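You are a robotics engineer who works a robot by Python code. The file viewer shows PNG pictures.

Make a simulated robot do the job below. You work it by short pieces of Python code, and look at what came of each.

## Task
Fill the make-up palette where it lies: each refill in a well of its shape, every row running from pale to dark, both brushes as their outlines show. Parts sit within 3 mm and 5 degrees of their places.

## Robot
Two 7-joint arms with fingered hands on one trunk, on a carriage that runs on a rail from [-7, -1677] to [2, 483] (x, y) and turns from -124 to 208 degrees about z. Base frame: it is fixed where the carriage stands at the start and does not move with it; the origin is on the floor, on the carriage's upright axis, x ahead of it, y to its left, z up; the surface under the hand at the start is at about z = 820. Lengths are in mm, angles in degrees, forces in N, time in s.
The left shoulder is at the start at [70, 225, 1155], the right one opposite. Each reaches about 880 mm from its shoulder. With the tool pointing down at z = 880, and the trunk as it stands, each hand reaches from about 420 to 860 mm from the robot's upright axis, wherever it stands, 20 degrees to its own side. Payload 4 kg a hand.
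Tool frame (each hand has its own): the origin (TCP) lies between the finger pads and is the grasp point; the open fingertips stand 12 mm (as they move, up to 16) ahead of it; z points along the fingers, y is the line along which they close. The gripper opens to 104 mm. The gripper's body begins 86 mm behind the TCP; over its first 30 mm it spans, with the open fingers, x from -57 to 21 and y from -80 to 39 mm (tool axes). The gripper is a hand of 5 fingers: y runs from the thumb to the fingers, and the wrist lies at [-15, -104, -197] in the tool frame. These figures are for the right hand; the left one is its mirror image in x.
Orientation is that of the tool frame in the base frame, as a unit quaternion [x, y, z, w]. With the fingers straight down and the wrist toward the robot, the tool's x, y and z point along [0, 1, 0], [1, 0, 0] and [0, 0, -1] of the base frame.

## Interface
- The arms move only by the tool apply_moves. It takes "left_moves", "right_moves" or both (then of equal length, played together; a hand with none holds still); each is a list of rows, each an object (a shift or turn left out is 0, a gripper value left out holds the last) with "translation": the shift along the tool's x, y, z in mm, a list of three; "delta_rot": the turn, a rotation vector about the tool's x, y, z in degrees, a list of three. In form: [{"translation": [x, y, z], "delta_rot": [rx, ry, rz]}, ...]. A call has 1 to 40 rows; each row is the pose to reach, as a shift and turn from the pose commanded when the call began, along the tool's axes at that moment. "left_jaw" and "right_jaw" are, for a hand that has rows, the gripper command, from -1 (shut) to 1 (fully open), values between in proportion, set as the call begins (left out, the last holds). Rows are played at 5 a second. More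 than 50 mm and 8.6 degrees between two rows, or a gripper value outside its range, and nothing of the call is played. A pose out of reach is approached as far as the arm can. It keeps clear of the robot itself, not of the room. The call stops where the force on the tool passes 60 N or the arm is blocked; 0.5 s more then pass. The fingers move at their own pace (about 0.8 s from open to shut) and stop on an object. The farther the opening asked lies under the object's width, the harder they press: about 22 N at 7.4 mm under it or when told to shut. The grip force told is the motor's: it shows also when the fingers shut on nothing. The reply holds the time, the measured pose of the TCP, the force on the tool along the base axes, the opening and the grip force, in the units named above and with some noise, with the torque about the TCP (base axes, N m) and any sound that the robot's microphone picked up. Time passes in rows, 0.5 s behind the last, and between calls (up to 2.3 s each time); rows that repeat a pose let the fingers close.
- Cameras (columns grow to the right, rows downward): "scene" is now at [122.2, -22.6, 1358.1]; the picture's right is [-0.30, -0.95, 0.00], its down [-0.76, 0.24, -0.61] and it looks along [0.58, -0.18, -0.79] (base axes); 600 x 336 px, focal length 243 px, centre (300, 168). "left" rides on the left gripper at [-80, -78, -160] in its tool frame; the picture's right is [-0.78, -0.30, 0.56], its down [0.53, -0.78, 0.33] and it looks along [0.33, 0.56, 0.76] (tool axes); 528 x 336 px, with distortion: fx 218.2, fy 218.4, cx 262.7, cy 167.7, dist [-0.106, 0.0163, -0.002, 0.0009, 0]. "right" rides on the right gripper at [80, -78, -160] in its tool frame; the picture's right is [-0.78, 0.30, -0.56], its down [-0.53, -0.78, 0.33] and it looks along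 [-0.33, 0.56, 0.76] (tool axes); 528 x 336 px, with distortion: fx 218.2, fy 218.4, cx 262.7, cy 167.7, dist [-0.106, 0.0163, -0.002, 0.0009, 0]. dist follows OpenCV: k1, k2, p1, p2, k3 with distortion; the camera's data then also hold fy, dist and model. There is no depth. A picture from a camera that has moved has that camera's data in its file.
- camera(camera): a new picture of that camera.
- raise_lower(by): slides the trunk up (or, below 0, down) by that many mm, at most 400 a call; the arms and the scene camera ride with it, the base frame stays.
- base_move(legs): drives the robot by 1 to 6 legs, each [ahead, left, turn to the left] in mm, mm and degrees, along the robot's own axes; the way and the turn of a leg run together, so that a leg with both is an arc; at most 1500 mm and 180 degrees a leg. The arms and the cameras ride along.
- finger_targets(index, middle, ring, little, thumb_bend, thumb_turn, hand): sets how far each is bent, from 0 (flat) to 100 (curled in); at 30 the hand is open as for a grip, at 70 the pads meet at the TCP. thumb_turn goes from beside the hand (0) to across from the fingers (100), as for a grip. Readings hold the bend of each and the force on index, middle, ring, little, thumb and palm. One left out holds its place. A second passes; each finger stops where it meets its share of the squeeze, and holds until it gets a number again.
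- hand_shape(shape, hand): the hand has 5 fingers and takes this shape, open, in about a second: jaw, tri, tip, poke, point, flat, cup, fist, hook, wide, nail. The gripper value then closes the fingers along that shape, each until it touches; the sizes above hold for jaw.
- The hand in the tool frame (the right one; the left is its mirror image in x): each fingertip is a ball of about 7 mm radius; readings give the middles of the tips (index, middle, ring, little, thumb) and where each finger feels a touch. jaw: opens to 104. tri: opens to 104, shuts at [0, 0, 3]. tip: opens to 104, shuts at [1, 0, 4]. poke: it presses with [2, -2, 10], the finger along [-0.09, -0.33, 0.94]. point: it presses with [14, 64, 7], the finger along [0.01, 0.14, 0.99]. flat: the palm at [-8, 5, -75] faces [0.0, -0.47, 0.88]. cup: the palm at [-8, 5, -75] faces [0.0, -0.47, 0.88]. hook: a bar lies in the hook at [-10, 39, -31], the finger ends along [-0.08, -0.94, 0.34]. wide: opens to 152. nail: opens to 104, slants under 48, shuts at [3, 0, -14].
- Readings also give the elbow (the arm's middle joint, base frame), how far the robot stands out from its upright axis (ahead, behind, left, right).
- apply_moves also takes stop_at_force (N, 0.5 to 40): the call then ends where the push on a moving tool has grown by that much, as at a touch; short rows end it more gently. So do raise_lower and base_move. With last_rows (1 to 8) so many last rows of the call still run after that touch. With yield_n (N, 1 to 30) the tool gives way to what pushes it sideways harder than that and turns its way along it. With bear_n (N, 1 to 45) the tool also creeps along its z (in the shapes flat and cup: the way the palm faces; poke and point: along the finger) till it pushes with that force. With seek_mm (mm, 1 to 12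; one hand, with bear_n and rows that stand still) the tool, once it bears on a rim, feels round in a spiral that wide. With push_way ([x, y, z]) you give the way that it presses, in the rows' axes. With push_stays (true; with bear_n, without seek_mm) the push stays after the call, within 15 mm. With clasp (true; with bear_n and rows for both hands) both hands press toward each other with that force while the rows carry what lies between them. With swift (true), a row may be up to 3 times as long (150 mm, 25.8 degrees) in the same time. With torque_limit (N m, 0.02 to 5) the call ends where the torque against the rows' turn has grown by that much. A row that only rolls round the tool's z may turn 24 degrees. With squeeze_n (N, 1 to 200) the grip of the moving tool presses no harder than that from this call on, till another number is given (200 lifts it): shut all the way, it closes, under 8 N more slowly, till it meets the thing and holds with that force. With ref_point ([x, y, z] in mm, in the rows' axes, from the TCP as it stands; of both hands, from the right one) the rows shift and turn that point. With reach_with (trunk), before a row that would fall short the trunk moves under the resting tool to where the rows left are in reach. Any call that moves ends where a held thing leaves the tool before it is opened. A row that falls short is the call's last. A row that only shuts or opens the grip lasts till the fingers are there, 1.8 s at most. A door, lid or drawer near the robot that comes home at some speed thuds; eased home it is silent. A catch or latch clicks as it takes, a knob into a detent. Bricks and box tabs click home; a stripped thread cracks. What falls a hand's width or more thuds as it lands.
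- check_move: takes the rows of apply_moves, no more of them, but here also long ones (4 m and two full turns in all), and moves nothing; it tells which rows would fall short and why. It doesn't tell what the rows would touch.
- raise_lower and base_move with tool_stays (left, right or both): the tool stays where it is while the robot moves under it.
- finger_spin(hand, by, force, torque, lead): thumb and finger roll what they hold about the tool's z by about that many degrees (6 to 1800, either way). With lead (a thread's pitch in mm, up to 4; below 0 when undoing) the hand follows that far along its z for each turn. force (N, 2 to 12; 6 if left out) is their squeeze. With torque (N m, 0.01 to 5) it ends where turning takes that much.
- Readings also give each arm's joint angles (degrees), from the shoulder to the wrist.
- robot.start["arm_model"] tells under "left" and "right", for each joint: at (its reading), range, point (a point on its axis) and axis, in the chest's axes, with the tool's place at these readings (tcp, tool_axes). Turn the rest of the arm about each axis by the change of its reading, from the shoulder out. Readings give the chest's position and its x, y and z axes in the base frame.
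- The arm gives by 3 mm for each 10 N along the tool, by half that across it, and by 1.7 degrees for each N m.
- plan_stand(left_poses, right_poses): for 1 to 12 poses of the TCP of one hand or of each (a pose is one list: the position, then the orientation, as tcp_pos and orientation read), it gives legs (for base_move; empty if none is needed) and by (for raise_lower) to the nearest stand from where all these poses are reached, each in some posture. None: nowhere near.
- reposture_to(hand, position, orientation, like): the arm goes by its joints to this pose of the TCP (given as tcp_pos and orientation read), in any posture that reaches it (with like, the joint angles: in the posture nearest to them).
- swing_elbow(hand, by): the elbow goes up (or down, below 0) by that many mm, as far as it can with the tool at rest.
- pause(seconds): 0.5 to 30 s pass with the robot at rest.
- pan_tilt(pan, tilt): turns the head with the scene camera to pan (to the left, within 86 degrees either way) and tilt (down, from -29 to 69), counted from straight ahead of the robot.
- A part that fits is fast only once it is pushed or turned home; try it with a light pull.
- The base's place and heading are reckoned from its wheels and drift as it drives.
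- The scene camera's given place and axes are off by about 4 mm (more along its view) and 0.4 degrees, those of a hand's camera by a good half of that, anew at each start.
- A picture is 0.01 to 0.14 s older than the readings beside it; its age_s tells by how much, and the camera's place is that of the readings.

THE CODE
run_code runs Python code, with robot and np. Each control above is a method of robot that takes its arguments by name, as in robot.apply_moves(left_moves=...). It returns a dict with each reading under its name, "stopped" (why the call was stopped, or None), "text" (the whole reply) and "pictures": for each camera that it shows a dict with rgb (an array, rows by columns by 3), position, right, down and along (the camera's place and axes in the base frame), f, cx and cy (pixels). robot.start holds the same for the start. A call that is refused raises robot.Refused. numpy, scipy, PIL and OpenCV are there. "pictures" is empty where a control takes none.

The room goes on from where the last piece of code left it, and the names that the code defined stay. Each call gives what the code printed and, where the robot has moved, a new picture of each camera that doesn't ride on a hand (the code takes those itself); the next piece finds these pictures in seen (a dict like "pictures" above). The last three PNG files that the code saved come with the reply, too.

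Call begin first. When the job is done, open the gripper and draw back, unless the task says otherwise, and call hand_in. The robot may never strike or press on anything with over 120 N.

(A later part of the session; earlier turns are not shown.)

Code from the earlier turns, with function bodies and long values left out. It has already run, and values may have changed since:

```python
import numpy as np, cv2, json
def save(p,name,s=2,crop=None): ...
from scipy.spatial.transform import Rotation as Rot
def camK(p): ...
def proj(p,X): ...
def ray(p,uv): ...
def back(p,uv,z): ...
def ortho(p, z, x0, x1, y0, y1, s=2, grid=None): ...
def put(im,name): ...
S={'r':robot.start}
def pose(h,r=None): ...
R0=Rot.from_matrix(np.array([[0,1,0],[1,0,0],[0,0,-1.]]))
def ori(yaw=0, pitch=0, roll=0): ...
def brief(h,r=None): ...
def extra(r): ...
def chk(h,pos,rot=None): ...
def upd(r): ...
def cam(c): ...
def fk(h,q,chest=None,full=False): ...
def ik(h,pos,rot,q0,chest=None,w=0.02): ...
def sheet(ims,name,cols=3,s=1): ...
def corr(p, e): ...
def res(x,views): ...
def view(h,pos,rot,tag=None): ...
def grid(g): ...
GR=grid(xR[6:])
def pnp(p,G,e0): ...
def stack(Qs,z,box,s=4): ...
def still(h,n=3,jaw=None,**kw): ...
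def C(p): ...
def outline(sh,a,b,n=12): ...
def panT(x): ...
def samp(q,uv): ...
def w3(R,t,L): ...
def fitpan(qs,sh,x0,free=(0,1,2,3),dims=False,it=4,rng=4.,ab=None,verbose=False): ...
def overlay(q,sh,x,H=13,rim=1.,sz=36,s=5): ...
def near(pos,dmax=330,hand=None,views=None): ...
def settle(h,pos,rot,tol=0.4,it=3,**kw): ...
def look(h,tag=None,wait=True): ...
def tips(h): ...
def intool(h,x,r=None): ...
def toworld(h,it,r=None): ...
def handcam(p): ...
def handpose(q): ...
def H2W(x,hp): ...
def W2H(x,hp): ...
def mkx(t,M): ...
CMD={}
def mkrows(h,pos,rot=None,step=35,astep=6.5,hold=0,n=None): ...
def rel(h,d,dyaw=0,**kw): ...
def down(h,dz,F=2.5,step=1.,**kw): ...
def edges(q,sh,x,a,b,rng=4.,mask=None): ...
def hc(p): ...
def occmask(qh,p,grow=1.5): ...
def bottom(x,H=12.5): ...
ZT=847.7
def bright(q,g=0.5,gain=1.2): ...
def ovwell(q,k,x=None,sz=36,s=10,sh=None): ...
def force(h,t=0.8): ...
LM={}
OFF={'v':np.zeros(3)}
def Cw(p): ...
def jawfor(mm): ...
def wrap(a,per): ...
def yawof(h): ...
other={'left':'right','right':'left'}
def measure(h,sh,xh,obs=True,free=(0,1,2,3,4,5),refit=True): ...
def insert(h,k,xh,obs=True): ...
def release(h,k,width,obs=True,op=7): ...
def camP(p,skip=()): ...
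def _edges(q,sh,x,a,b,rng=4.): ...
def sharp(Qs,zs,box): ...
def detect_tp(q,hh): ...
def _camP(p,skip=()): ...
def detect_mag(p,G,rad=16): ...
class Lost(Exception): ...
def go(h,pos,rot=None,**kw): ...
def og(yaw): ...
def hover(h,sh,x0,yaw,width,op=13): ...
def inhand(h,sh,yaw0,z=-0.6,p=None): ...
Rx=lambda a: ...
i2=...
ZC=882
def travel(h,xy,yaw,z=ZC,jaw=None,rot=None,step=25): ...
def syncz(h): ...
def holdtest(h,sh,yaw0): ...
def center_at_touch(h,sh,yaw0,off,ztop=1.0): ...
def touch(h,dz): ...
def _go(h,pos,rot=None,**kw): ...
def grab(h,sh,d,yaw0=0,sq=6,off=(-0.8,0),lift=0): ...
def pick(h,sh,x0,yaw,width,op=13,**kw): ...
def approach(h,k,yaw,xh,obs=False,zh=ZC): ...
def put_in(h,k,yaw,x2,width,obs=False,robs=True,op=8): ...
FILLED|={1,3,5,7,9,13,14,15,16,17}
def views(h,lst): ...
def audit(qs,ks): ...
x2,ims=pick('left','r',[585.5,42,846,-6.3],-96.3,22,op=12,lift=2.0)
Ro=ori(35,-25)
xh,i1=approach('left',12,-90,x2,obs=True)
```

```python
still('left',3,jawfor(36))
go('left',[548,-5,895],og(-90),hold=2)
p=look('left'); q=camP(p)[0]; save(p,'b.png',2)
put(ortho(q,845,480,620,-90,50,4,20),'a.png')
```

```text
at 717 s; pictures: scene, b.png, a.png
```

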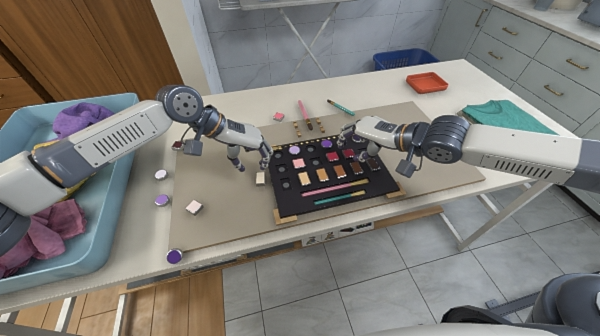

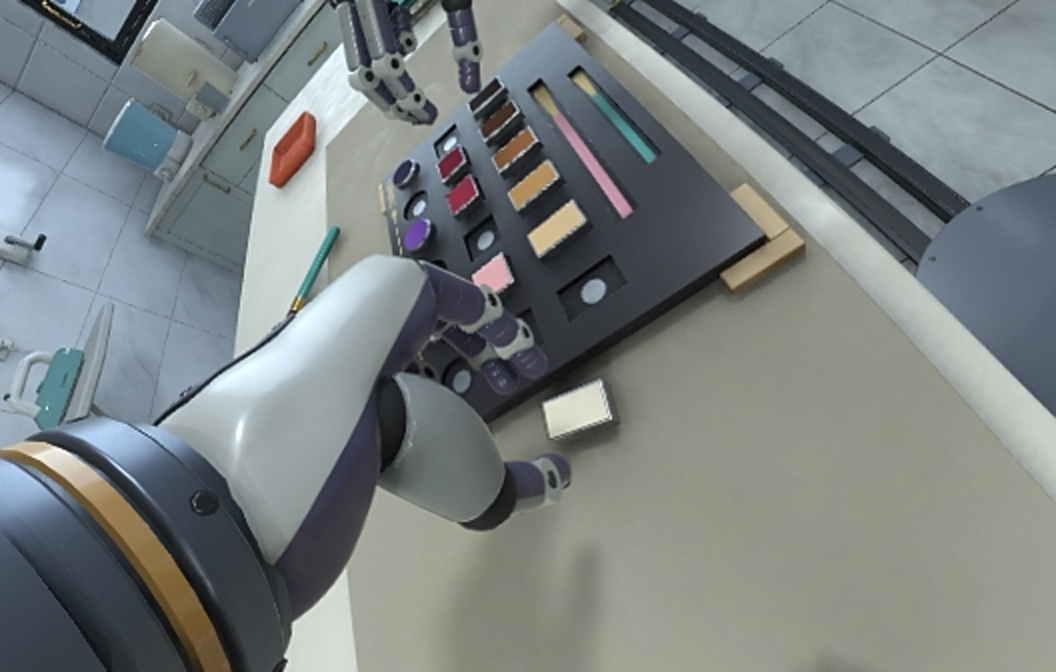

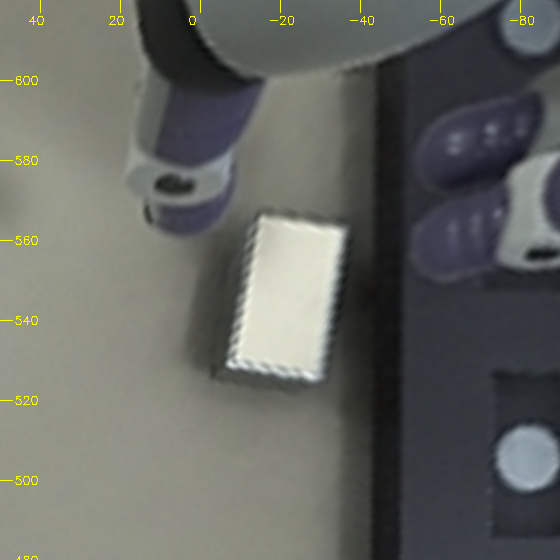

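```python
h='left'
f=fitpan([q],'r',[546,-22.5,845,-9],free=(0,1,3),it=6,rng=5); print(f['x'].round(1))
go(h,[546,-10,895],og(-45)); upd(robot.hand_shape(shape='tip',hand='left'))
x2,ims=pick(h,'r',f['x'][:4]+[0,0,1,0],f['x'][3],38,op=11,lift=1.2)
def state(h,sh,y0):
    x,im=inhand(h,sh,y0,z=0.6); print('    open',S['r'][h+'_opening'],'gf',S['r'][h+'_grasp_force'],tips(h)); return im
rel(h,[0,70,0],step=8,hold=1); ims.append(state(h,'r',0))
for i in range(2):
    rel(h,[40,50,0],step=25,hold=1); rel(h,[-40,-50,0],step=25,hold=1); ims.append(state(h,'r',0))
sheet(ims,'a.png',4)
```

```text
[546.3 -22.6 845.   -9.4   0.    0.   18.4  10.4]
hover fit [546.3 -21.9 846.   -9.9] 42 0.11 offset [ -0.3   2.3 -25.1] -0.4
 touch z 844.0 [0.0, 0.1, 0.0, 0.1, 2.5, 0.0] centring [0.9 0.7 0.2]
 [-0.5, -0.3, 1.2] open 38.1 gf 6.2 stop=None tips [[-1.3, 23.8, 2.9], [9.2, -3.5, -58.5], [-0.1, -26.1, 2.7]] ff [4.7, 0.1, 0.0, 0.1, 5.6, 0.1] touch [[-1.5, 18.7, 3.4], None,
in hand [0.4  0.92 0.6  0.67] 43 0.17 finger centre -1.2
in hand [0.42 0.78 0.6  0.96] 43 0.16 finger centre -1.2
  openings 38.1 [37.8, 37.3] creep [ 0.02 -0.14] tips [[-1.3, 23.8, 2.9], [8.9, -2.0, -58.3], [-0.1, -26.1, 2.7]] ff [4.9, 0.1, 0.1, 0.0, 4.9, 0.1] touch [[-1.6, 20.5, 3.0], None, None, None, [0.1, -19.6, 2.8]]
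in hand [0.43 0.76 0.6  0.9 ] 42 0.16 finger centre -1.2
    open 37.3 gf 5.4 tips [[-1.3, 23.8, 2.9], [8.9, -2.0, -58.3], [-0.1, -26.1, 2.7]] ff [4.9, 0.0, 0.0, 0.1, 4.9, 0.0] touch [[-1.0, 20.0, 2.5], None, None, None, [-0.4, -20.4, 2.8]]
in hand [0.35 0.9  0.6  1.76] 45 0.25 finger centre -0.4
    open 37.0 gf 6.6 tips [[0.5, 24.8, 3.3], [8.9, -2.0, -58.3], [0.0, -25.7, 3.3]] ff [4.7, 0.0, 0.1, 0.0, 4.8, 0.0] touch [[-0.2, 19.2, 3.9], None, None, None, [-0.1, -19.8, 3.6]]
in hand [ 0.09  1.45  0.6  -0.09] 47 0.28 finger centre -1.2
    open 36.7 gf 6.0 tips [[-0.7, 23.8, 3.7], [8.9, -2.0, -58.3], [1.0, -26.3, 2.8]] ff [4.6, 0.0, 0.0, 0.1, 4.5, 0.0] touch [[0.1, 18.6, 4.0], None, None, None, [1.0, -20.3, 3.2]]
at 745 s; pictures: scene, a.png
```

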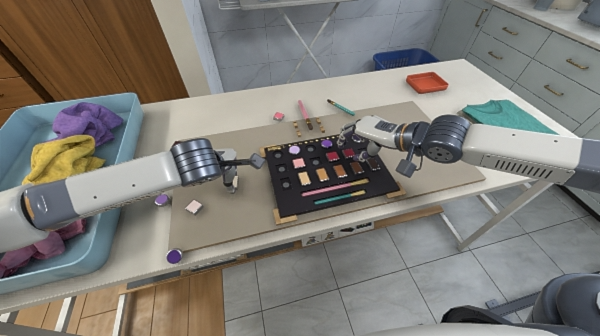

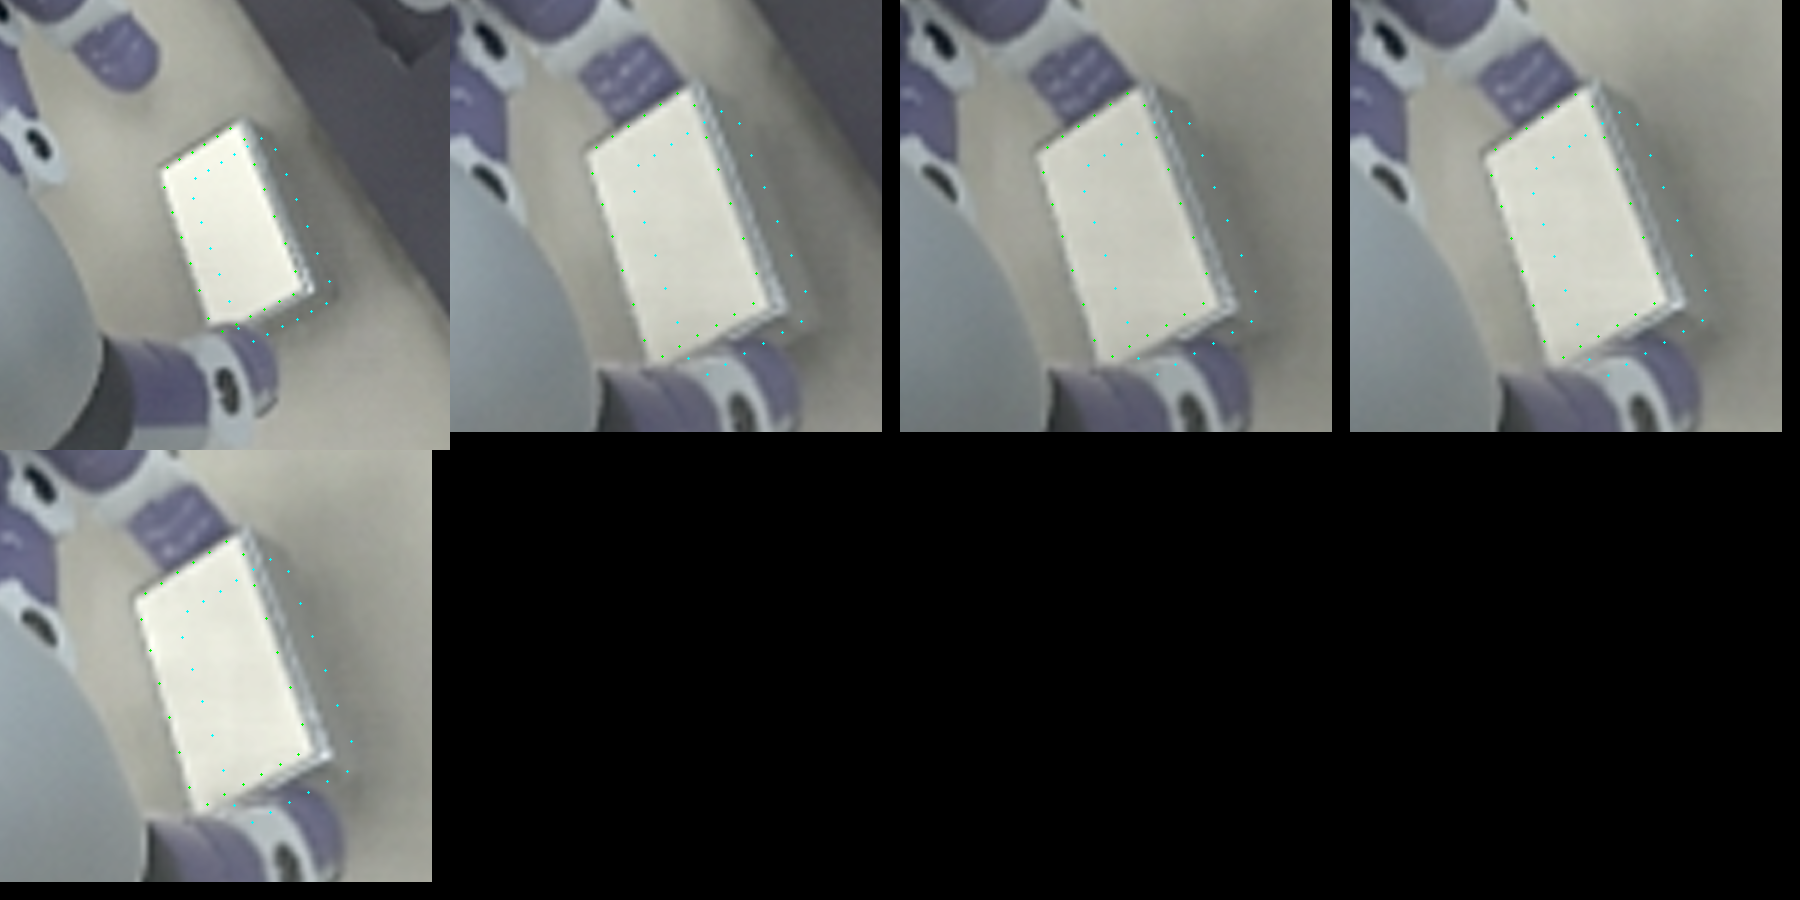

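```python
_mk=mkrows
def mkrows(h,pos,rot=None,step=35,astep=6.5,hold=0,n=None):
    rows=_mk(h,pos,rot,step,astep,0,n)
    m=len(rows)
    if n is None and m>=2 and S['r'][h+'_grasp_force']>2:
        m2=min(40-hold,m+3); d=np.array(rows[-1]['translation']); w=np.array(rows[-1]['delta_rot'])
        v=np.minimum(np.minimum(np.arange(1,m2+1),np.arange(m2,0,-1)),3.5); u=np.cumsum(v)/v.sum()
        if np.diff(np.r_[0,u]).max()*np.linalg.norm(w)<8.4 and np.diff(np.r_[0,u]).max()*np.linalg.norm(d)<48:
            rows=[{'translation':(d*a).tolist(),'delta_rot':(w*a).tolist()} for a in u]
    return rows+[rows[-1]]*hold
def travel(h,xy,yaw,z=ZC,jaw=None,rot=None,step=None):
    p,R=CMD[h]; held=S['r'][h+'_grasp_force']>2
    step=step or (14 if held else 28); ast=4.5 if held else 6
    if p[2]<z-6: go(h,[p[0],p[1],z],R,step=10)
    y0=yawof(h); p=CMD[h][0]
    if rot is None and (abs(yaw-y0)>110 or np.linalg.norm(p[:2]-xy[:2])>33*step): go(h,[(p[0]+xy[0])/2,(p[1]+xy[1])/2,z],og((yaw+y0)/2),step=step,astep=ast)
    return go(h,[xy[0],xy[1],z],rot=rot if rot is not None else og(yaw),jaw=jaw,hold=1,step=step,astep=ast)
go('right',[590,-240,915],ori(80,-30),hold=1)
x2=np.array([-1,1.5,2.,0,0,0.5])
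xh,i1=approach('left',12,0,x2,obs=True)
xw,hp,i2=insert('left',12,xh,obs=True)
sheet(i1+i2,'a.png',4)
```

```text
left t=749 pos [548.1  48.  878. ] yaw -10.1 zax [ 0.01   0.003 -1.   ] F [-0.5, 0.4, -1.1] open 19.8 gf 0.1 stop=stopped in row 6 (left hand): the he err 4.5 ['stopped in row 6 (left hand): the held thing left the tool; the commanded pose is now the measured one']
Traceback (most recent call last):
  File "code70", line 21, in <module>
    xh,i1=approach('left',12,0,x2,obs=True)
          ~~~~~~~~^^^^^^^^^^^^^^^^^^^^^^^^^
  File "code56", line 4, in approach
    travel(h,W[:2]-d[:2],yaw,z=zh); go(h,[W[0]-d[0],W[1]-d[1],873],og(yaw),step=10,hold=2)
    ~~~~~~^^^^^^^^^^^^^^^^^^^^^^^^
  File "code70", line 15, in travel
    if p[2]<z-6: go(h,[p[0],p[1],z],R,step=10)
                 ~~^^^^^^^^^^^^^^^^^^^^^^^^^^^
  File "code44", line 6, in go
    if r['stopped'] and 'left the tool' in r['stopped']: raise Lost(r['stopped'])
                                                         ^^^^^^^^^^^^^^^^^^^^^^^^
Lost: stopped in row 6 (left hand): the held thing left the tool; the commanded pose is now the measured one
at 749 s; pictures: scene
```

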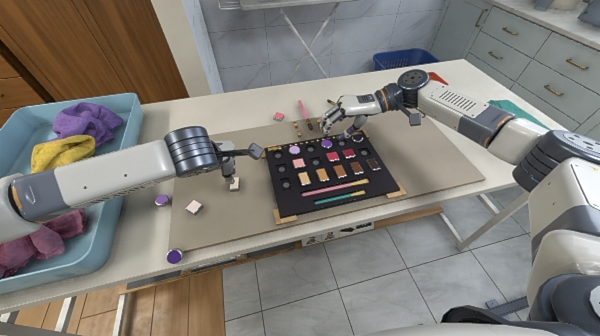

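```python
print(S['r']['text'])
rel('left',[0,0,12]); still('left',3,jawfor(50))
go('left',[548,60,895],og(-10),hold=2)
p=look('left'); q=Cw(p); save(p,'b.png',2)
put(ortho(q,845,480,620,-20,120,4,20),'a.png')
```

```text
time_s: 748.9
left_tcp_pos: [548.1, 48.0, 878.0]
left_orientation: [0.766, 0.642, 0.005, 0.002]
left_ft_force: [-0.5, 0.4, -1.1]
left_torque: [0.02, -0.02, 0.0]
left_opening: 19.8
left_grasp_force: 0.1
left_shape: tip
left_bend: [63.0, 93.0, 96.0, 96.0, 62.0, 100.0]
left_finger forces: [0.0, 0.0, 0.1, 0.1, 0.0, 0.0]
left_fingertips: [[-0.6, 16.6, 4.0], [9.0, -3.7, -46.5], [24.8, -6.7, -56.8], [36.5, -7.6, -61.5], [-0.5, -17.2, 2.1]]
left_joint angles: [76.2, 32.1, -88.8, 110.1, 41.2, -75.6, 73.0]
left_elbow: [359.4, 388.8, 1089.0]
right_tcp_pos: [591.2, -239.8, 914.4]
right_orientation: [0.084, 0.962, 0.26, 0.022]
right_ft_force: [-0.2, -0.5, -0.2]
right_torque: [0.0, 0.0, -0.01]
right_opening: 34.6
right_grasp_force: 0.1
right_shape: tri
right_bend: [57.0, 57.0, 95.0, 97.0, 56.0, 100.0]
right_finger forces: [0.0, 0.0, 0.0, 0.0, 0.0, 0.0]
right_fingertips: [[9.2, 24.2, 3.8], [-9.1, 23.5, 3.8], [-25.0, -6.8, -55.2], [-36.3, -7.8, -62.0], [0.3, -24.8, 2.8]]
right_joint angles: [63.1, 54.8, -68.7, 71.9, 143.5, -65.0, -85.5]
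right_elbow: [260.6, -492.8, 1069.5]
left joints allow a turn about the tool's z of: [210.0, -110.0]
trunk travel left (down, up): [-654.0, 286.0]
robot x, y, heading: [-3.1, 1.8, 0.4]
stands out: [649.0, 228.0, 703.0, 1898.0]
chest position: [-0.4, -1.0, 1158.3]
chest axes: [[1.0, 0.0, -0.0001], [0.0, 1.0, 0.0], [0.0001, 0.0, 1.0]]
head pan, tilt: [-15.0, 49.9]
stopped in row 6 (left hand): the held thing left the tool; the commanded pose is now the measured one
at 753 s; pictures: scene, b.png, a.png
```

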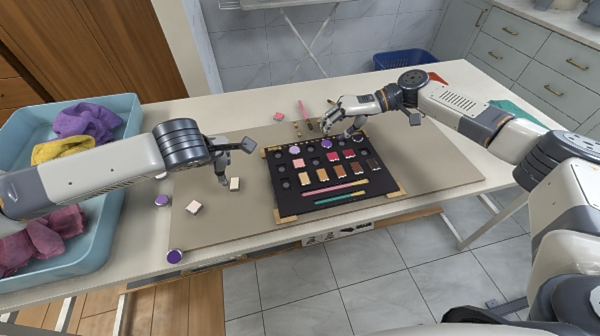

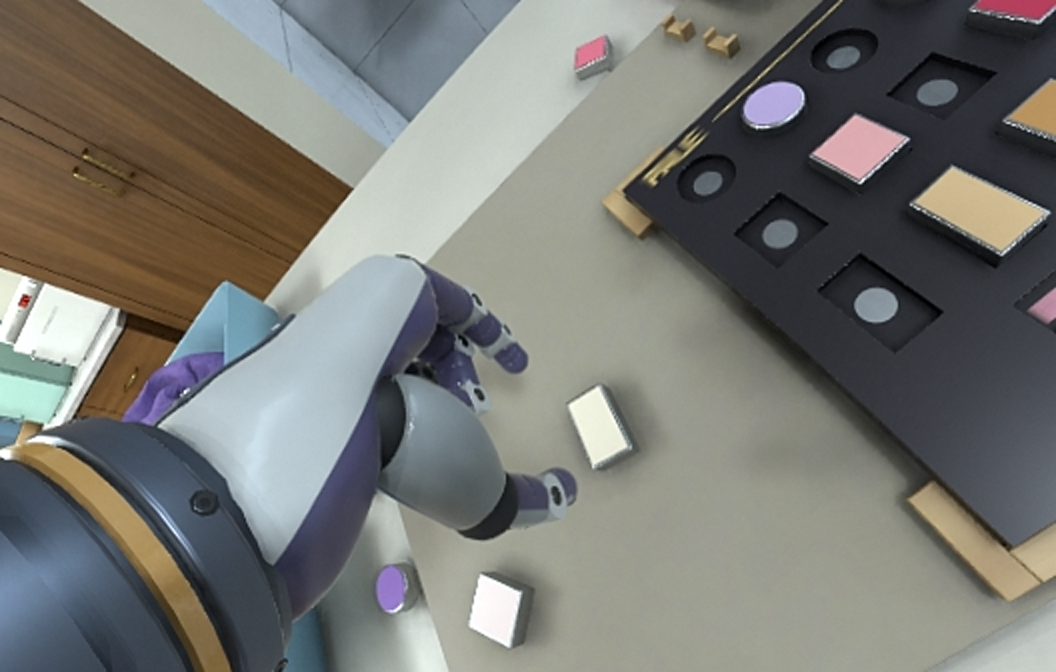

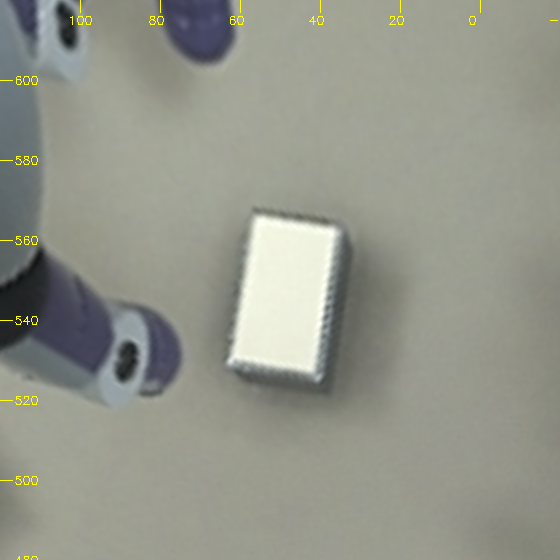

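```python
h='left'
print(chk('right',[640,-95,905],ori(85,-38))['text'].split('\n')[0])
f,d,i1=hover(h,'r',[546.5,46.5,846,-10],-10,38,11)
grab(h,'r',d,0,sq=6,lift=0.5)
go('right',[640,-105,908],ori(85,-38),hold=1)
def side(h,sz=30,s=6):
    p=look(other[h],wait=False); q=Cw(p); uv=proj(q,CMD[h][0]+[0,0,-3]); u0,v0=int(uv[0])-sz,int(uv[1])-sz
    return cv2.warpAffine(bright(q,.7,1.05)['rgb'],np.array([[s,0,-s*u0],[0,s,-s*v0]],float),(2*sz*s,2*sz*s),flags=cv2.INTER_CUBIC)
ims=[side(h)]
def st(tag):
    p=look(h,wait=False); qh=hc(p); f=fitpan([qh],'r',[0,0.8,0.6,0,0,0],free=(0,1,3,4),it=5,rng=4); r=S['r']; t=r[h+'_fingertips']
    print(tag,'t',r['time_s'],f and f['x'][:5].round(1),'open',r[h+'_opening'],'gf',r[h+'_grasp_force'],r[h+'_finger forces'][0::4],t[0],t[4],r[h+'_bend'][0::4])
try:
    rel(h,[0,0,5],step=3,hold=1); st('lift'); ims.append(side(h))
    for i in range(3):
        rel(h,[0,20,0],step=10); rel(h,[0,-20,0],step=10,hold=1); st('side')
        rel('right',[0,-20,10],hold=1); st('other'); rel('right',[0,20,-10],hold=1); st('other')
        rel(h,[0,0,6],step=6); rel(h,[0,0,-6],step=6,hold=1); st('updown'); ims.append(side(h))
except Lost as e: print('LOST',e)
sheet(ims,'a.png',3,1.3)
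```

```text
every row is in reach
hover fit [546.   47.5 846.   -9.3] 45 0.12 offset [ -0.    3.1 -24.8] 0.7
 touch z 844.9 [0.6, 0.1, 0.0, 0.0, 1.8, 0.0] centring [1.1 0.4 0.5]
F [-0.5, 0.0, 2.6] open 34.3 gf 5.9 stop=None tips [[0.4, 22.7, 4.0], [7.7, -2.6, -59.6], [-0.2, -27.5, 3.0]] ff [6.9, 0.1, 0.1, 0.0, 7.4, 0.0] touch [[0.0, 19.0, 5.4], None, N
lift t 767.7 [-1.8  0.6  0.6  0.1  1.7] open 34.2 gf 5.9 [5.8, 5.8] [-0.7, 23.0, 3.9] [-0.2, -27.5, 3.0] [57.0, 55.0]
side t 770.7 [-1.9  0.3  0.6  1.1  1.8] open 33.9 gf 6.1 [5.8, 5.8] [-0.1, 23.5, 4.3] [-0.1, -28.4, 3.4] [57.0, 56.0]
other t 771.6 [-1.7  0.5  0.6  0.6  1.8] open 35.4 gf 6.1 [5.8, 5.8] [-0.1, 23.5, 4.3] [-0.1, -28.4, 3.4] [57.0, 55.0]
other t 772.3 [-1.7  0.6  0.6  0.6  1.8] open 35.4 gf 5.5 [5.8, 5.8] [-0.1, 23.5, 4.3] [-0.1, -28.4, 3.4] [57.0, 55.0]
left t=774 pos [549.   46.9 853.5] yaw -9.7 zax [ 0.012  0.002 -1.   ] F [-0.4, 0.6, 0.0] open 34.2 gf 6.4 stop=None err 4.3 []
updown t 774.8 [-1.9  0.5  0.6 -0.9  1.4] open 35.7 gf 5.8 [6.4, 6.3] [-0.6, 22.1, 3.7] [0.4, -28.1, 2.9] [58.0, 55.0]
side t 778.1 [-1.9  0.4  0.6 -0.5  1.4] open 35.7 gf 5.9 [6.2, 6.2] [-0.6, 22.1, 3.7] [0.4, -28.1, 2.9] [58.0, 55.0]
other t 778.9 [-2.3 -0.1  0.6  0.7  1.5] open 35.7 gf 5.7 [5.8, 5.9] [-1.2, 22.2, 4.7] [-0.4, -28.5, 2.7] [58.0, 55.0]
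other t 779.7 [-2.2 -0.1  0.6  0.3  1.8] open 34.6 gf 6.6 [6.1, 5.9] [-1.2, 22.2, 4.7] [-0.1, -27.7, 2.6] [58.0, 55.0]
updown t 782.5 [-2.3  0.1  0.6  0.1  2.5] open 34.5 gf 5.9 [6.0, 6.1] [-1.2, 22.2, 4.7] [-0.1, -27.7, 2.6] [58.0, 55.0]
side t 785.5 [-2.   0.3  0.6 -0.3  1.5] open 35.0 gf 5.8 [6.1, 6.1] [-1.2, 22.2, 4.7] [-0.1, -27.7, 2.6] [58.0, 55.0]
other t 786.4 [-2.1  0.3  0.6 -0.3  1.5] open 35.0 gf 6.1 [6.0, 6.1] [-1.2, 22.2, 4.7] [-0.1, -27.7, 2.6] [58.0, 55.0]
other t 787.2 [-2.1  0.3  0.6 -0.3  1.6] open 35.0 gf 6.6 [6.1, 6.2] [-1.2, 22.2, 4.7] [-0.1, -27.7, 2.6] [58.0, 55.0]
updown t 789.8 [-2.1  0.3  0.6 -0.3  1.7] open 35.0 gf 6.1 [6.1, 6.1] [-1.2, 22.2, 4.7] [-0.1, -27.7, 2.6] [58.0, 55.0]
at 790 s; pictures: scene, a.png
```

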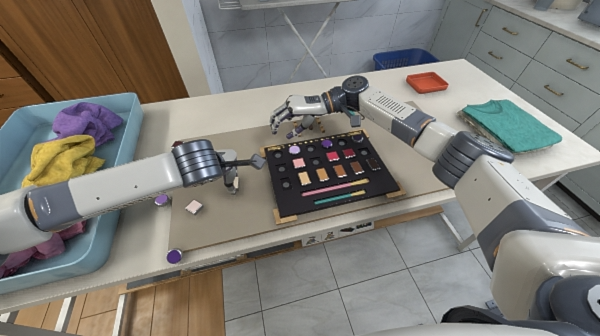

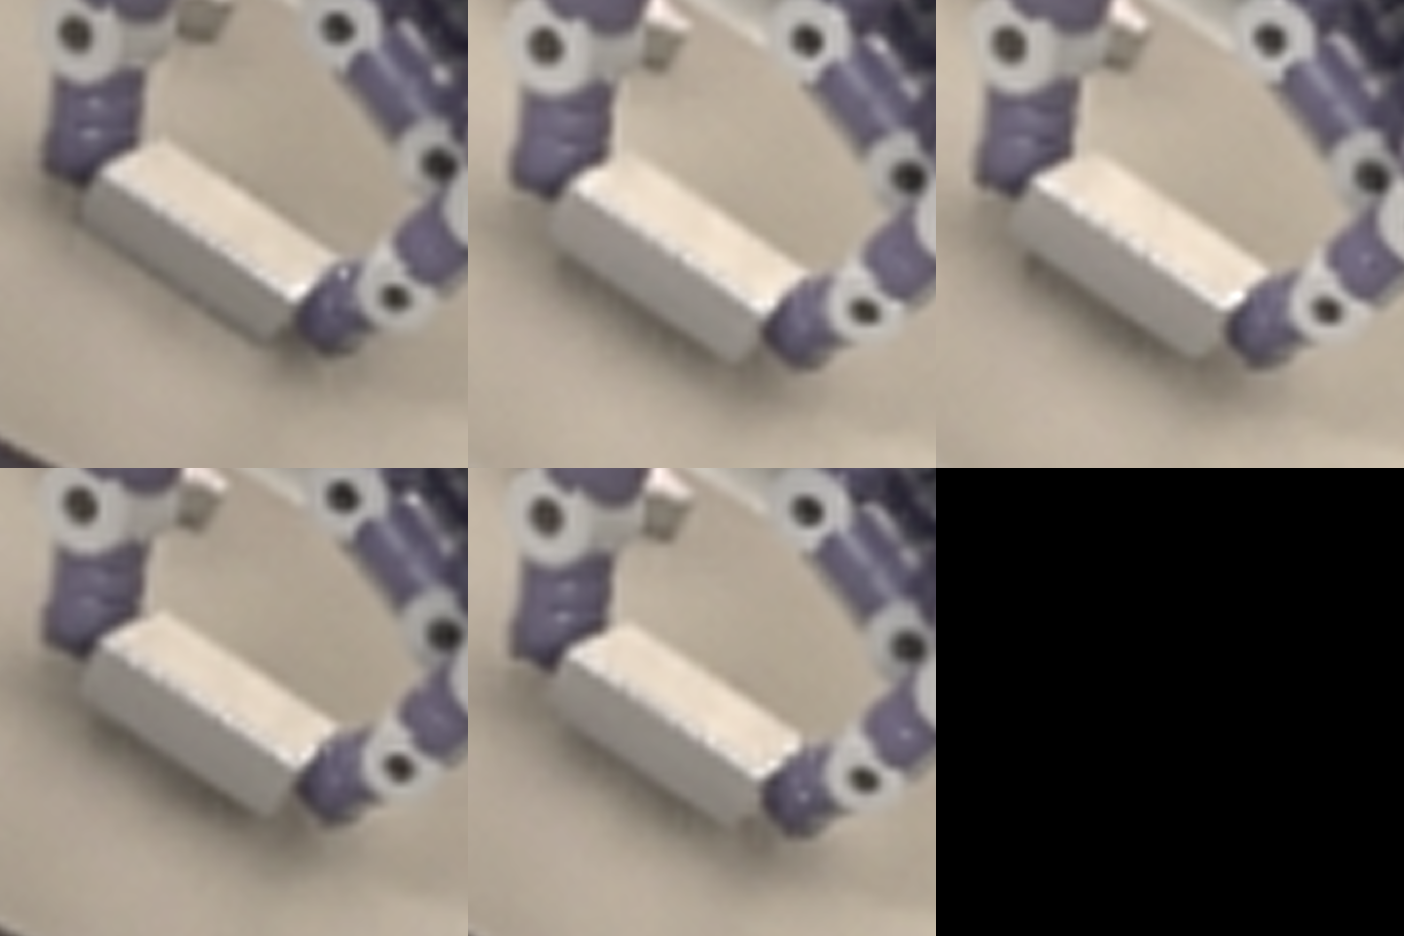

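```python
go('right',[590,-240,915],ori(80,-30),hold=1)
def approach(h,k,yaw,xh,obs=False,zh=874):
    sh='osr'[k//6]; W=GR[k]-OFF['v']; d=Rot.from_euler('z',yaw,degrees=True).apply(xh[:3])
    travel(h,W[:2]-d[:2],yaw,z=zh); go(h,[W[0]-d[0],W[1]-d[1],868],og(yaw),step=6,hold=2)
    W=GR[k]; xs=[] if obs else [xh]
    for i in range(7):
        assert S['r'][h+'_opening']>10
        xw,hp,qs,info=measure(h,sh,xh,obs,refit=i<3)
        if i<3:
            xs.append(W2H(xw,hp)); xh=np.mean(xs[-2:],0); xw=H2W(xh,hp)
            print('  in hand',xs[-1].round(1))
        b=bottom(xw); e=W-b; ey=0 if sh=='o' else wrap(-0.27-xw[3],90 if sh=='s' else 180)
        print('  err',e[:2].round(2),'yaw %.1f'%ey,'bottom z %.1f'%b[2],info)
        if i>=1 and np.abs(e[:2]).max()<0.55 and abs(ey)<0.7: break
        if i==6: break
        gn=1 if i==0 or np.linalg.norm(e[:2])>2 else 0.6
        rel(h,[gn*e[0],gn*e[1],max(851.5-b[2],863-hp[0][2]) if i==0 else 0],ey if abs(ey)>0.4 else 0,step=8,hold=2)
    return xh,[ovwell(q,k,xw,sz=32,s=6) for q in qs]
x2=np.array([-2.3,0.6,1.2,0,0.5,0.5])
xh,i1=approach('left',12,0,x2,obs=True,zh=870)
xw,hp,i2=insert('left',12,xh,obs=True)
sheet(i1+i2,'a.png',4)
```

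```text
right t=791 pos [ 594.2 -240.9  914.1] yaw 80.2 zax [ 0.087  0.495 -0.865] F [0.6, 0.4, -0.6] open 34.6 gf 0.1 stop=None err 4.4 []
left t=796 pos [507.5 -85.7 866.1] yaw -0.4 zax [ 0.01   0.007 -1.   ] F [0.1, 0.5, -0.2] open 35.0 gf 6.2 stop=None err 4.1 []
  in hand [-2.4  0.3  1.  -0.4  6.9 -0.8]
  err [-0.28 -1.6 ] yaw 0.6 bottom z 853.2 pnp 15 0.16 obs 13 0.26 fit 88 0.26
  in hand [-2.3  0.4  0.8 -0.5  7.2 -0.9]
  err [0.15 0.63] yaw -0.1 bottom z 851.6 pnp 15 0.14 obs 14 0.26 fit 88 0.28
  in hand [-2.3  0.4  0.8 -0.6  7.3 -1. ]
  err [-0.2  -0.54] yaw -0.0 bottom z 851.4 pnp 15 0.14 obs 13 0.28 fit 88 0.30
  after contact: hand z 858.2 bottom-well [0.6 0.5 4.5] pan [506.1 -85.4 859.3  -1.9   7.7  -1.9] F [-1.1  0.1  0.3] pnp 14 0.13 obs 12 0.28 fit 93 0.24
at 803 s; pictures: scene, a.png
```

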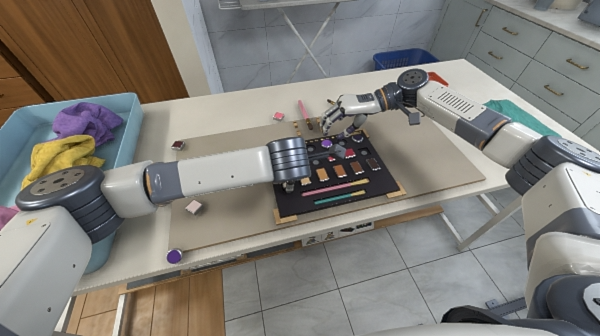

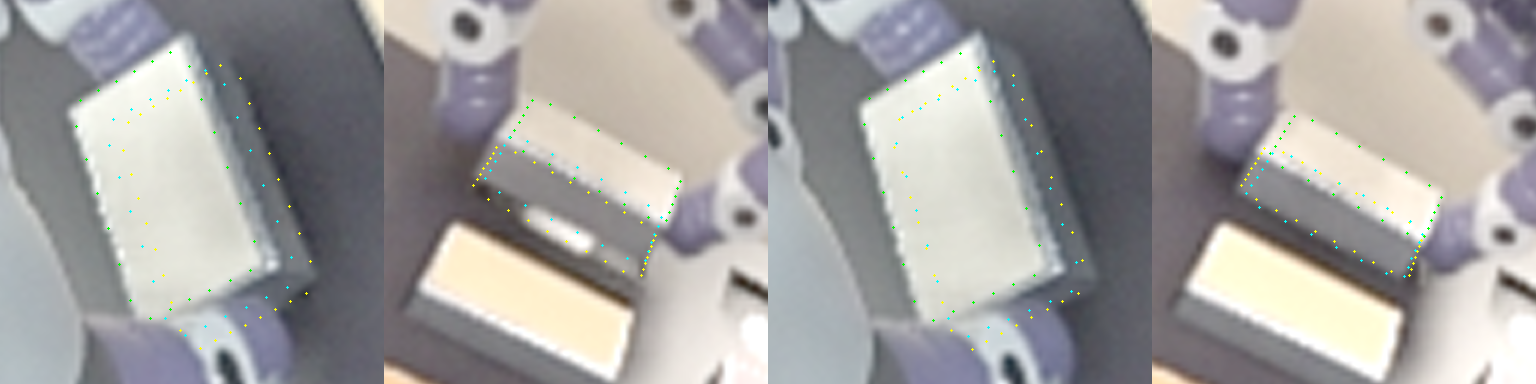

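```python
rel(h,[0,0,0.8]); rel(h,[-0.2,0.8,0],0.8,hold=1)
xw,hp,i2=insert('left',12,np.r_[xh[:4],1.5,0],obs=False)
b=bottom(xw)-GR[12]
if np.abs(b[:2]).max()<0.9: i2+=release('left',12,38,obs=True,op=6); FILLED.add(12)
sheet(i2,'a.png',4)
```

```text
after contact: hand z 858.2 bottom-well [0.1 0.7 4.1] pan [505.9 -83.8 859.    1.5   1.6  -0.5] F [-0.1  0.4 -0.3] pnp 15 0.14 fit 41 0.20
  seated? [ 0.3  1.  14.  -0.1  6.   5.5] 2 94 0.21
  level fit [ 0.4  1.4 12.8 -0.7] 0.55
at 812 s; pictures: scene, a.png
```

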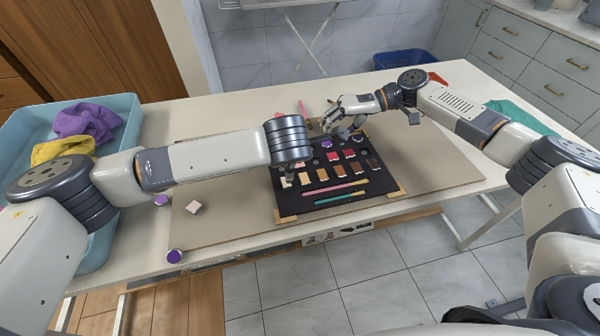

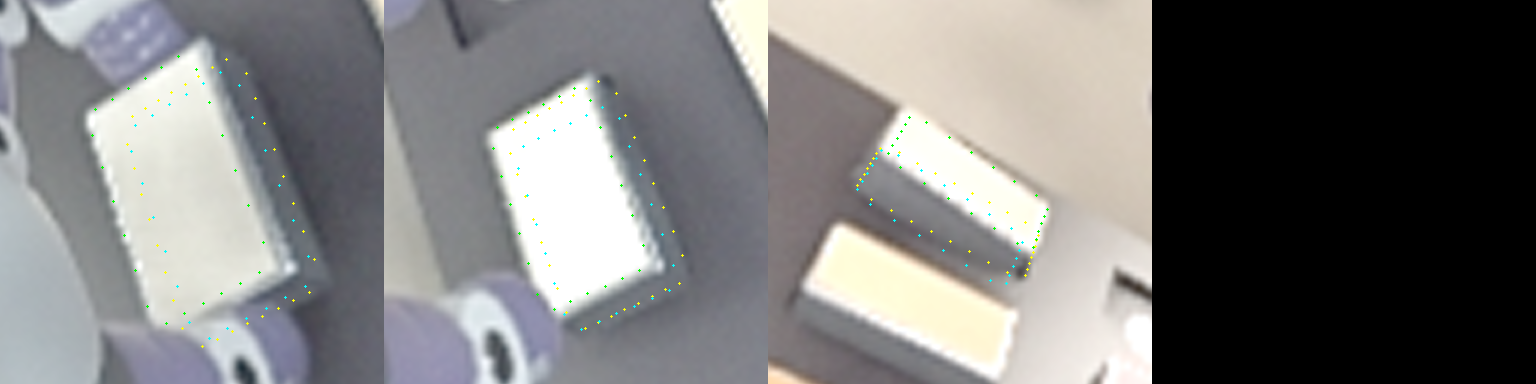

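```python
LM.pop(12,None)
qs=views('left',[([520,-70,900],(-35,-20,0)),([560,-60,905],(-75,-30,0))])
qr=camP(look('right'))[0]
A=audit(qs+[qr],[12,13,7])
sheet([ovwell(q,12,sz=40,s=6) for q in qs+[qr]],'a.png',3)
```

```text
view 17 0.17 [0.9 1.6 0.6]
view 16 0.29 [ 1.1 -0.3 -0.2]
12 [-0.3  0.2 15.8 -0.2 -1.7  9.3 19.1 10.5] 3 0.15
13 [ 0.1 -0.9 12.6  1.1  2.8 -0.  19.5 11.7] 3 0.16
7 [-1.8  1.4 14.4  1.2  3.3 -1.6 14.1 14.1] 3 0.34
at 817 s; pictures: scene, a.png
```

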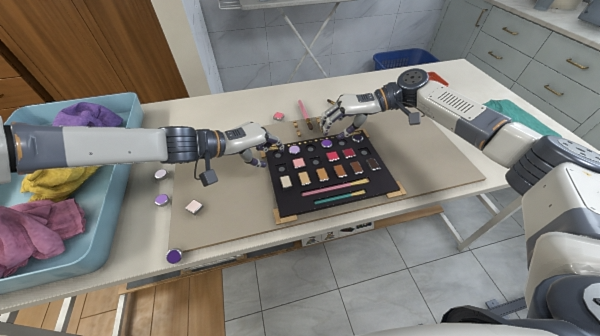

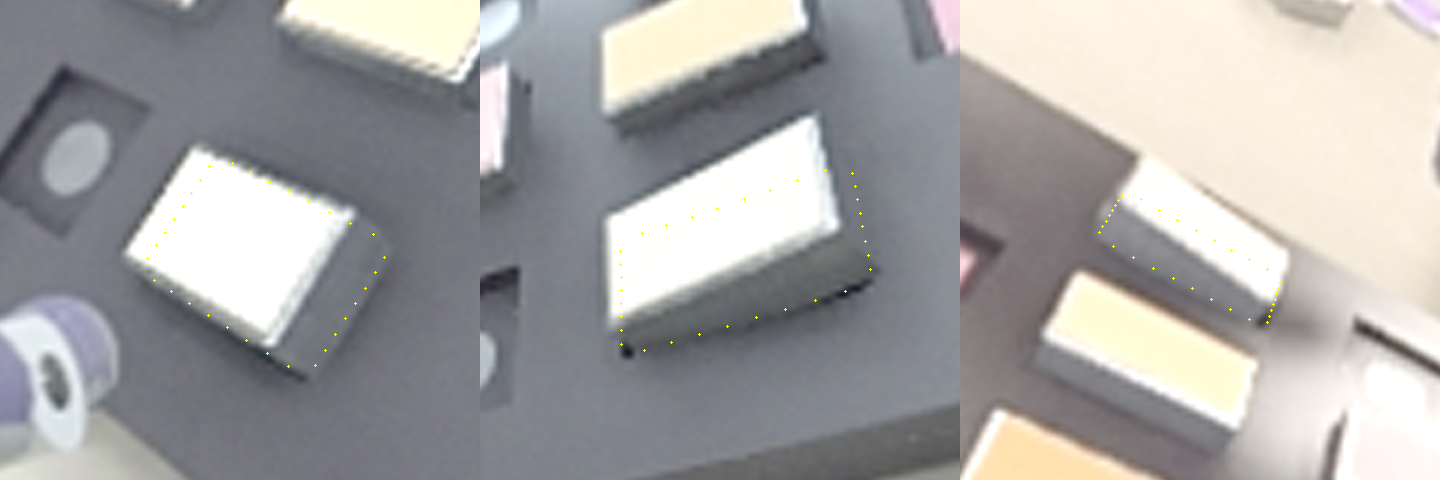

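```python
def tipworld(h,i):
    p=look(h); q,n,rm=camP(p); hp=handpose(q); return hp[0]+hp[1].apply(R0.apply(S['r'][h+'_fingertips'][i])),hp,q
go(h,[508,-84,880],og(0),jaw=jawfor(54),hold=2)
tw,hp,q=tipworld(h,4); print(tw,hp[0])
W=GR[12]; tgt=np.array([W[0]-21-7.5-3.5,W[1],ZT+9.3+1.0])
rel(h,[tgt[0]-tw[0],tgt[1]-tw[1],0],hold=1)
r=rel(h,[0,0,tgt[2]-tw[2]],n=12,stop_at_force=3,hold=1,quiet=False)
if r['stopped']: rel(h,[0,0,1])
r=rel(h,[8,0,0],n=12,stop_at_force=2.5,hold=1,quiet=False); print(tips(h))
ims=[ovwell(camP(look('right'))[0],12,sz=40,s=6)]
rel(h,[-4,0,0],n=2); rel(h,[0,0,25],step=8,hold=1)
ims.append(ovwell(camP(look('right'))[0],12,sz=40,s=6)); ims.append(ovwell(camP(look('left'))[0],12,sz=40,s=6))
sheet(ims,'a.png',3)
```

```text
[472.06363614 -84.10785146 873.79498061] [507.53616896 -84.18769202 877.38984366]
left t=824 pos [508.2 -86.4 863.4] yaw -0.5 zax [ 0.007  0.004 -1.   ] F [0.3, 0.3, -0.1] open 52.7 gf 0.1 stop=None err 2.9 []
left t=827 pos [518.3 -84.5 863.1] yaw -0.5 zax [ 0.007  0.004 -1.   ] F [-0.3, 1.3, 1.4] open 53.6 gf 0.1 stop=None err 1.3 []
tips [[-0.8, 33.8, 3.4], [7.9, -3.7, -46.2], [-0.5, -36.0, 2.9]] ff [0.0, 0.0, 0.0, 0.0, 0.8, 0.1] touch [None, None, None, None, [0.2, -29.2, 7.0]]
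at 830 s; pictures: scene, a.png
```

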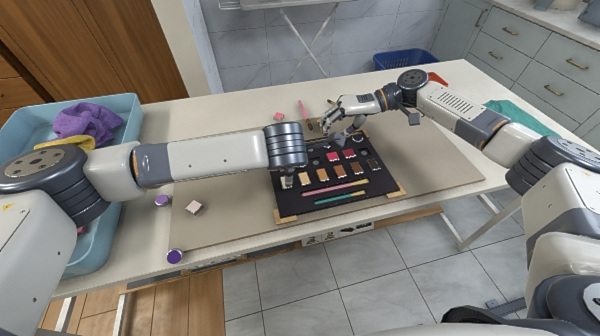

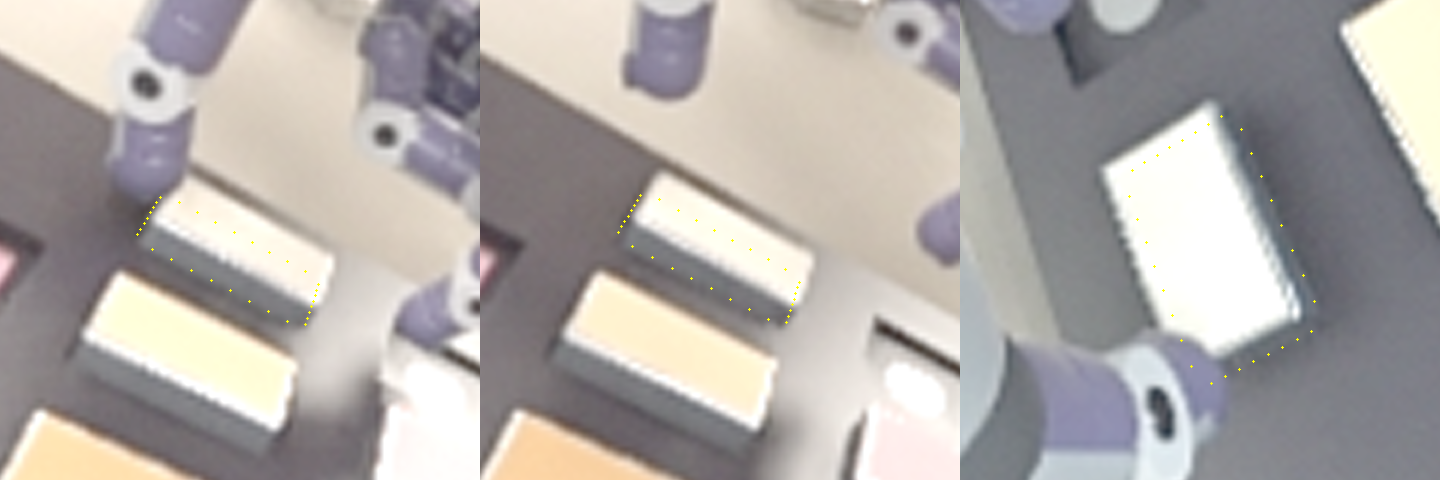

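```python
travel('left',[505,120],-45,z=890); upd(robot.hand_shape(shape='tri',hand='left'))
x2,ims=pick('left','s',[503,156,846,44],-46,28,op=12,lift=0.4)
x2[2]=1.2; x2[5]=0.5
xh,i1=approach('left',6,0,x2,obs=True,zh=872)
xw,hp,i2=insert('left',6,xh,obs=True)
sheet(ims+i1+i2,'a.png',4)
```

```text
hover fit [499.7 152.2 846.   44.5] 48 0.26 offset [ -3.9  -3.5 -25.5] 0.4
 touch z 845.2 [0.0, 0.0, 0.0, 0.0, 3.5, 0.0] centring [0.8 0.9 0.5]
F [-1.4, 1.2, 2.3] open 23.4 gf 6.5 stop=None tips [[-8.9, 16.4, 3.8], [8.1, 16.6, 4.7], [-0.5, -24.9, 3.5]] ff [2.6, 2.7, 0.1, 0.0, 8.8, 0.0] touch [[-9.4, 10.9, 4.2], [7.7, 1
in hand [-3.31  1.52  0.6   0.9 ] 44 0.09 finger centre -4.1
in hand [-3.33  1.53  0.6   0.88] 44 0.09 finger centre -4.1
  openings 23.4 [23.1, 23.1] creep [-0.02  0.01] tips [[-8.9, 16.4, 3.8], [8.1, 16.6, 4.7], [0.2, -24.7, 2.8]] ff [3.2, 3.6, 0.0, 0.0, 6.8, 0.0] touch [[-9.3, 11.1, 4.1], [7.9, 11.2, 4.2], None, None, [0.4, -19.0, 2.2]]
  in hand [-3.8  1.8  0.8  1.3  6.8 -0.9]
  err [-0.25 -1.9 ] yaw -1.4 bottom z 852.8 pnp 9 0.20 obs 12 0.27 fit 93 0.29
  in hand [-4.   2.2  0.7  0.   3.7 -0.1]
  err [0.39 0.04] yaw 0.7 bottom z 851.5 pnp 11 0.16 obs 12 0.28 fit 94 0.27
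  in hand [-4.1  2.3  0.6  0.2  4.1  0.1]
  err [ 1.52 -0.31] yaw 0.6 bottom z 851.4 pnp 10 0.17 obs 12 0.27 fit 94 0.26
  err [-0.38  0.26] yaw 0.0 bottom z 851.3 pnp 10 0.18 obs 13 0.28
  after contact: hand z 858.2 bottom-well [ 0.3 -0.6  3.5] pan [561.9 -86.2 858.5  -0.1   5.2  -1.2] F [-0.1 -0.5 -0.1] pnp 8 0.19 obs 12 0.28 fit 96 0.30
at 867 s; pictures: scene, a.png
```

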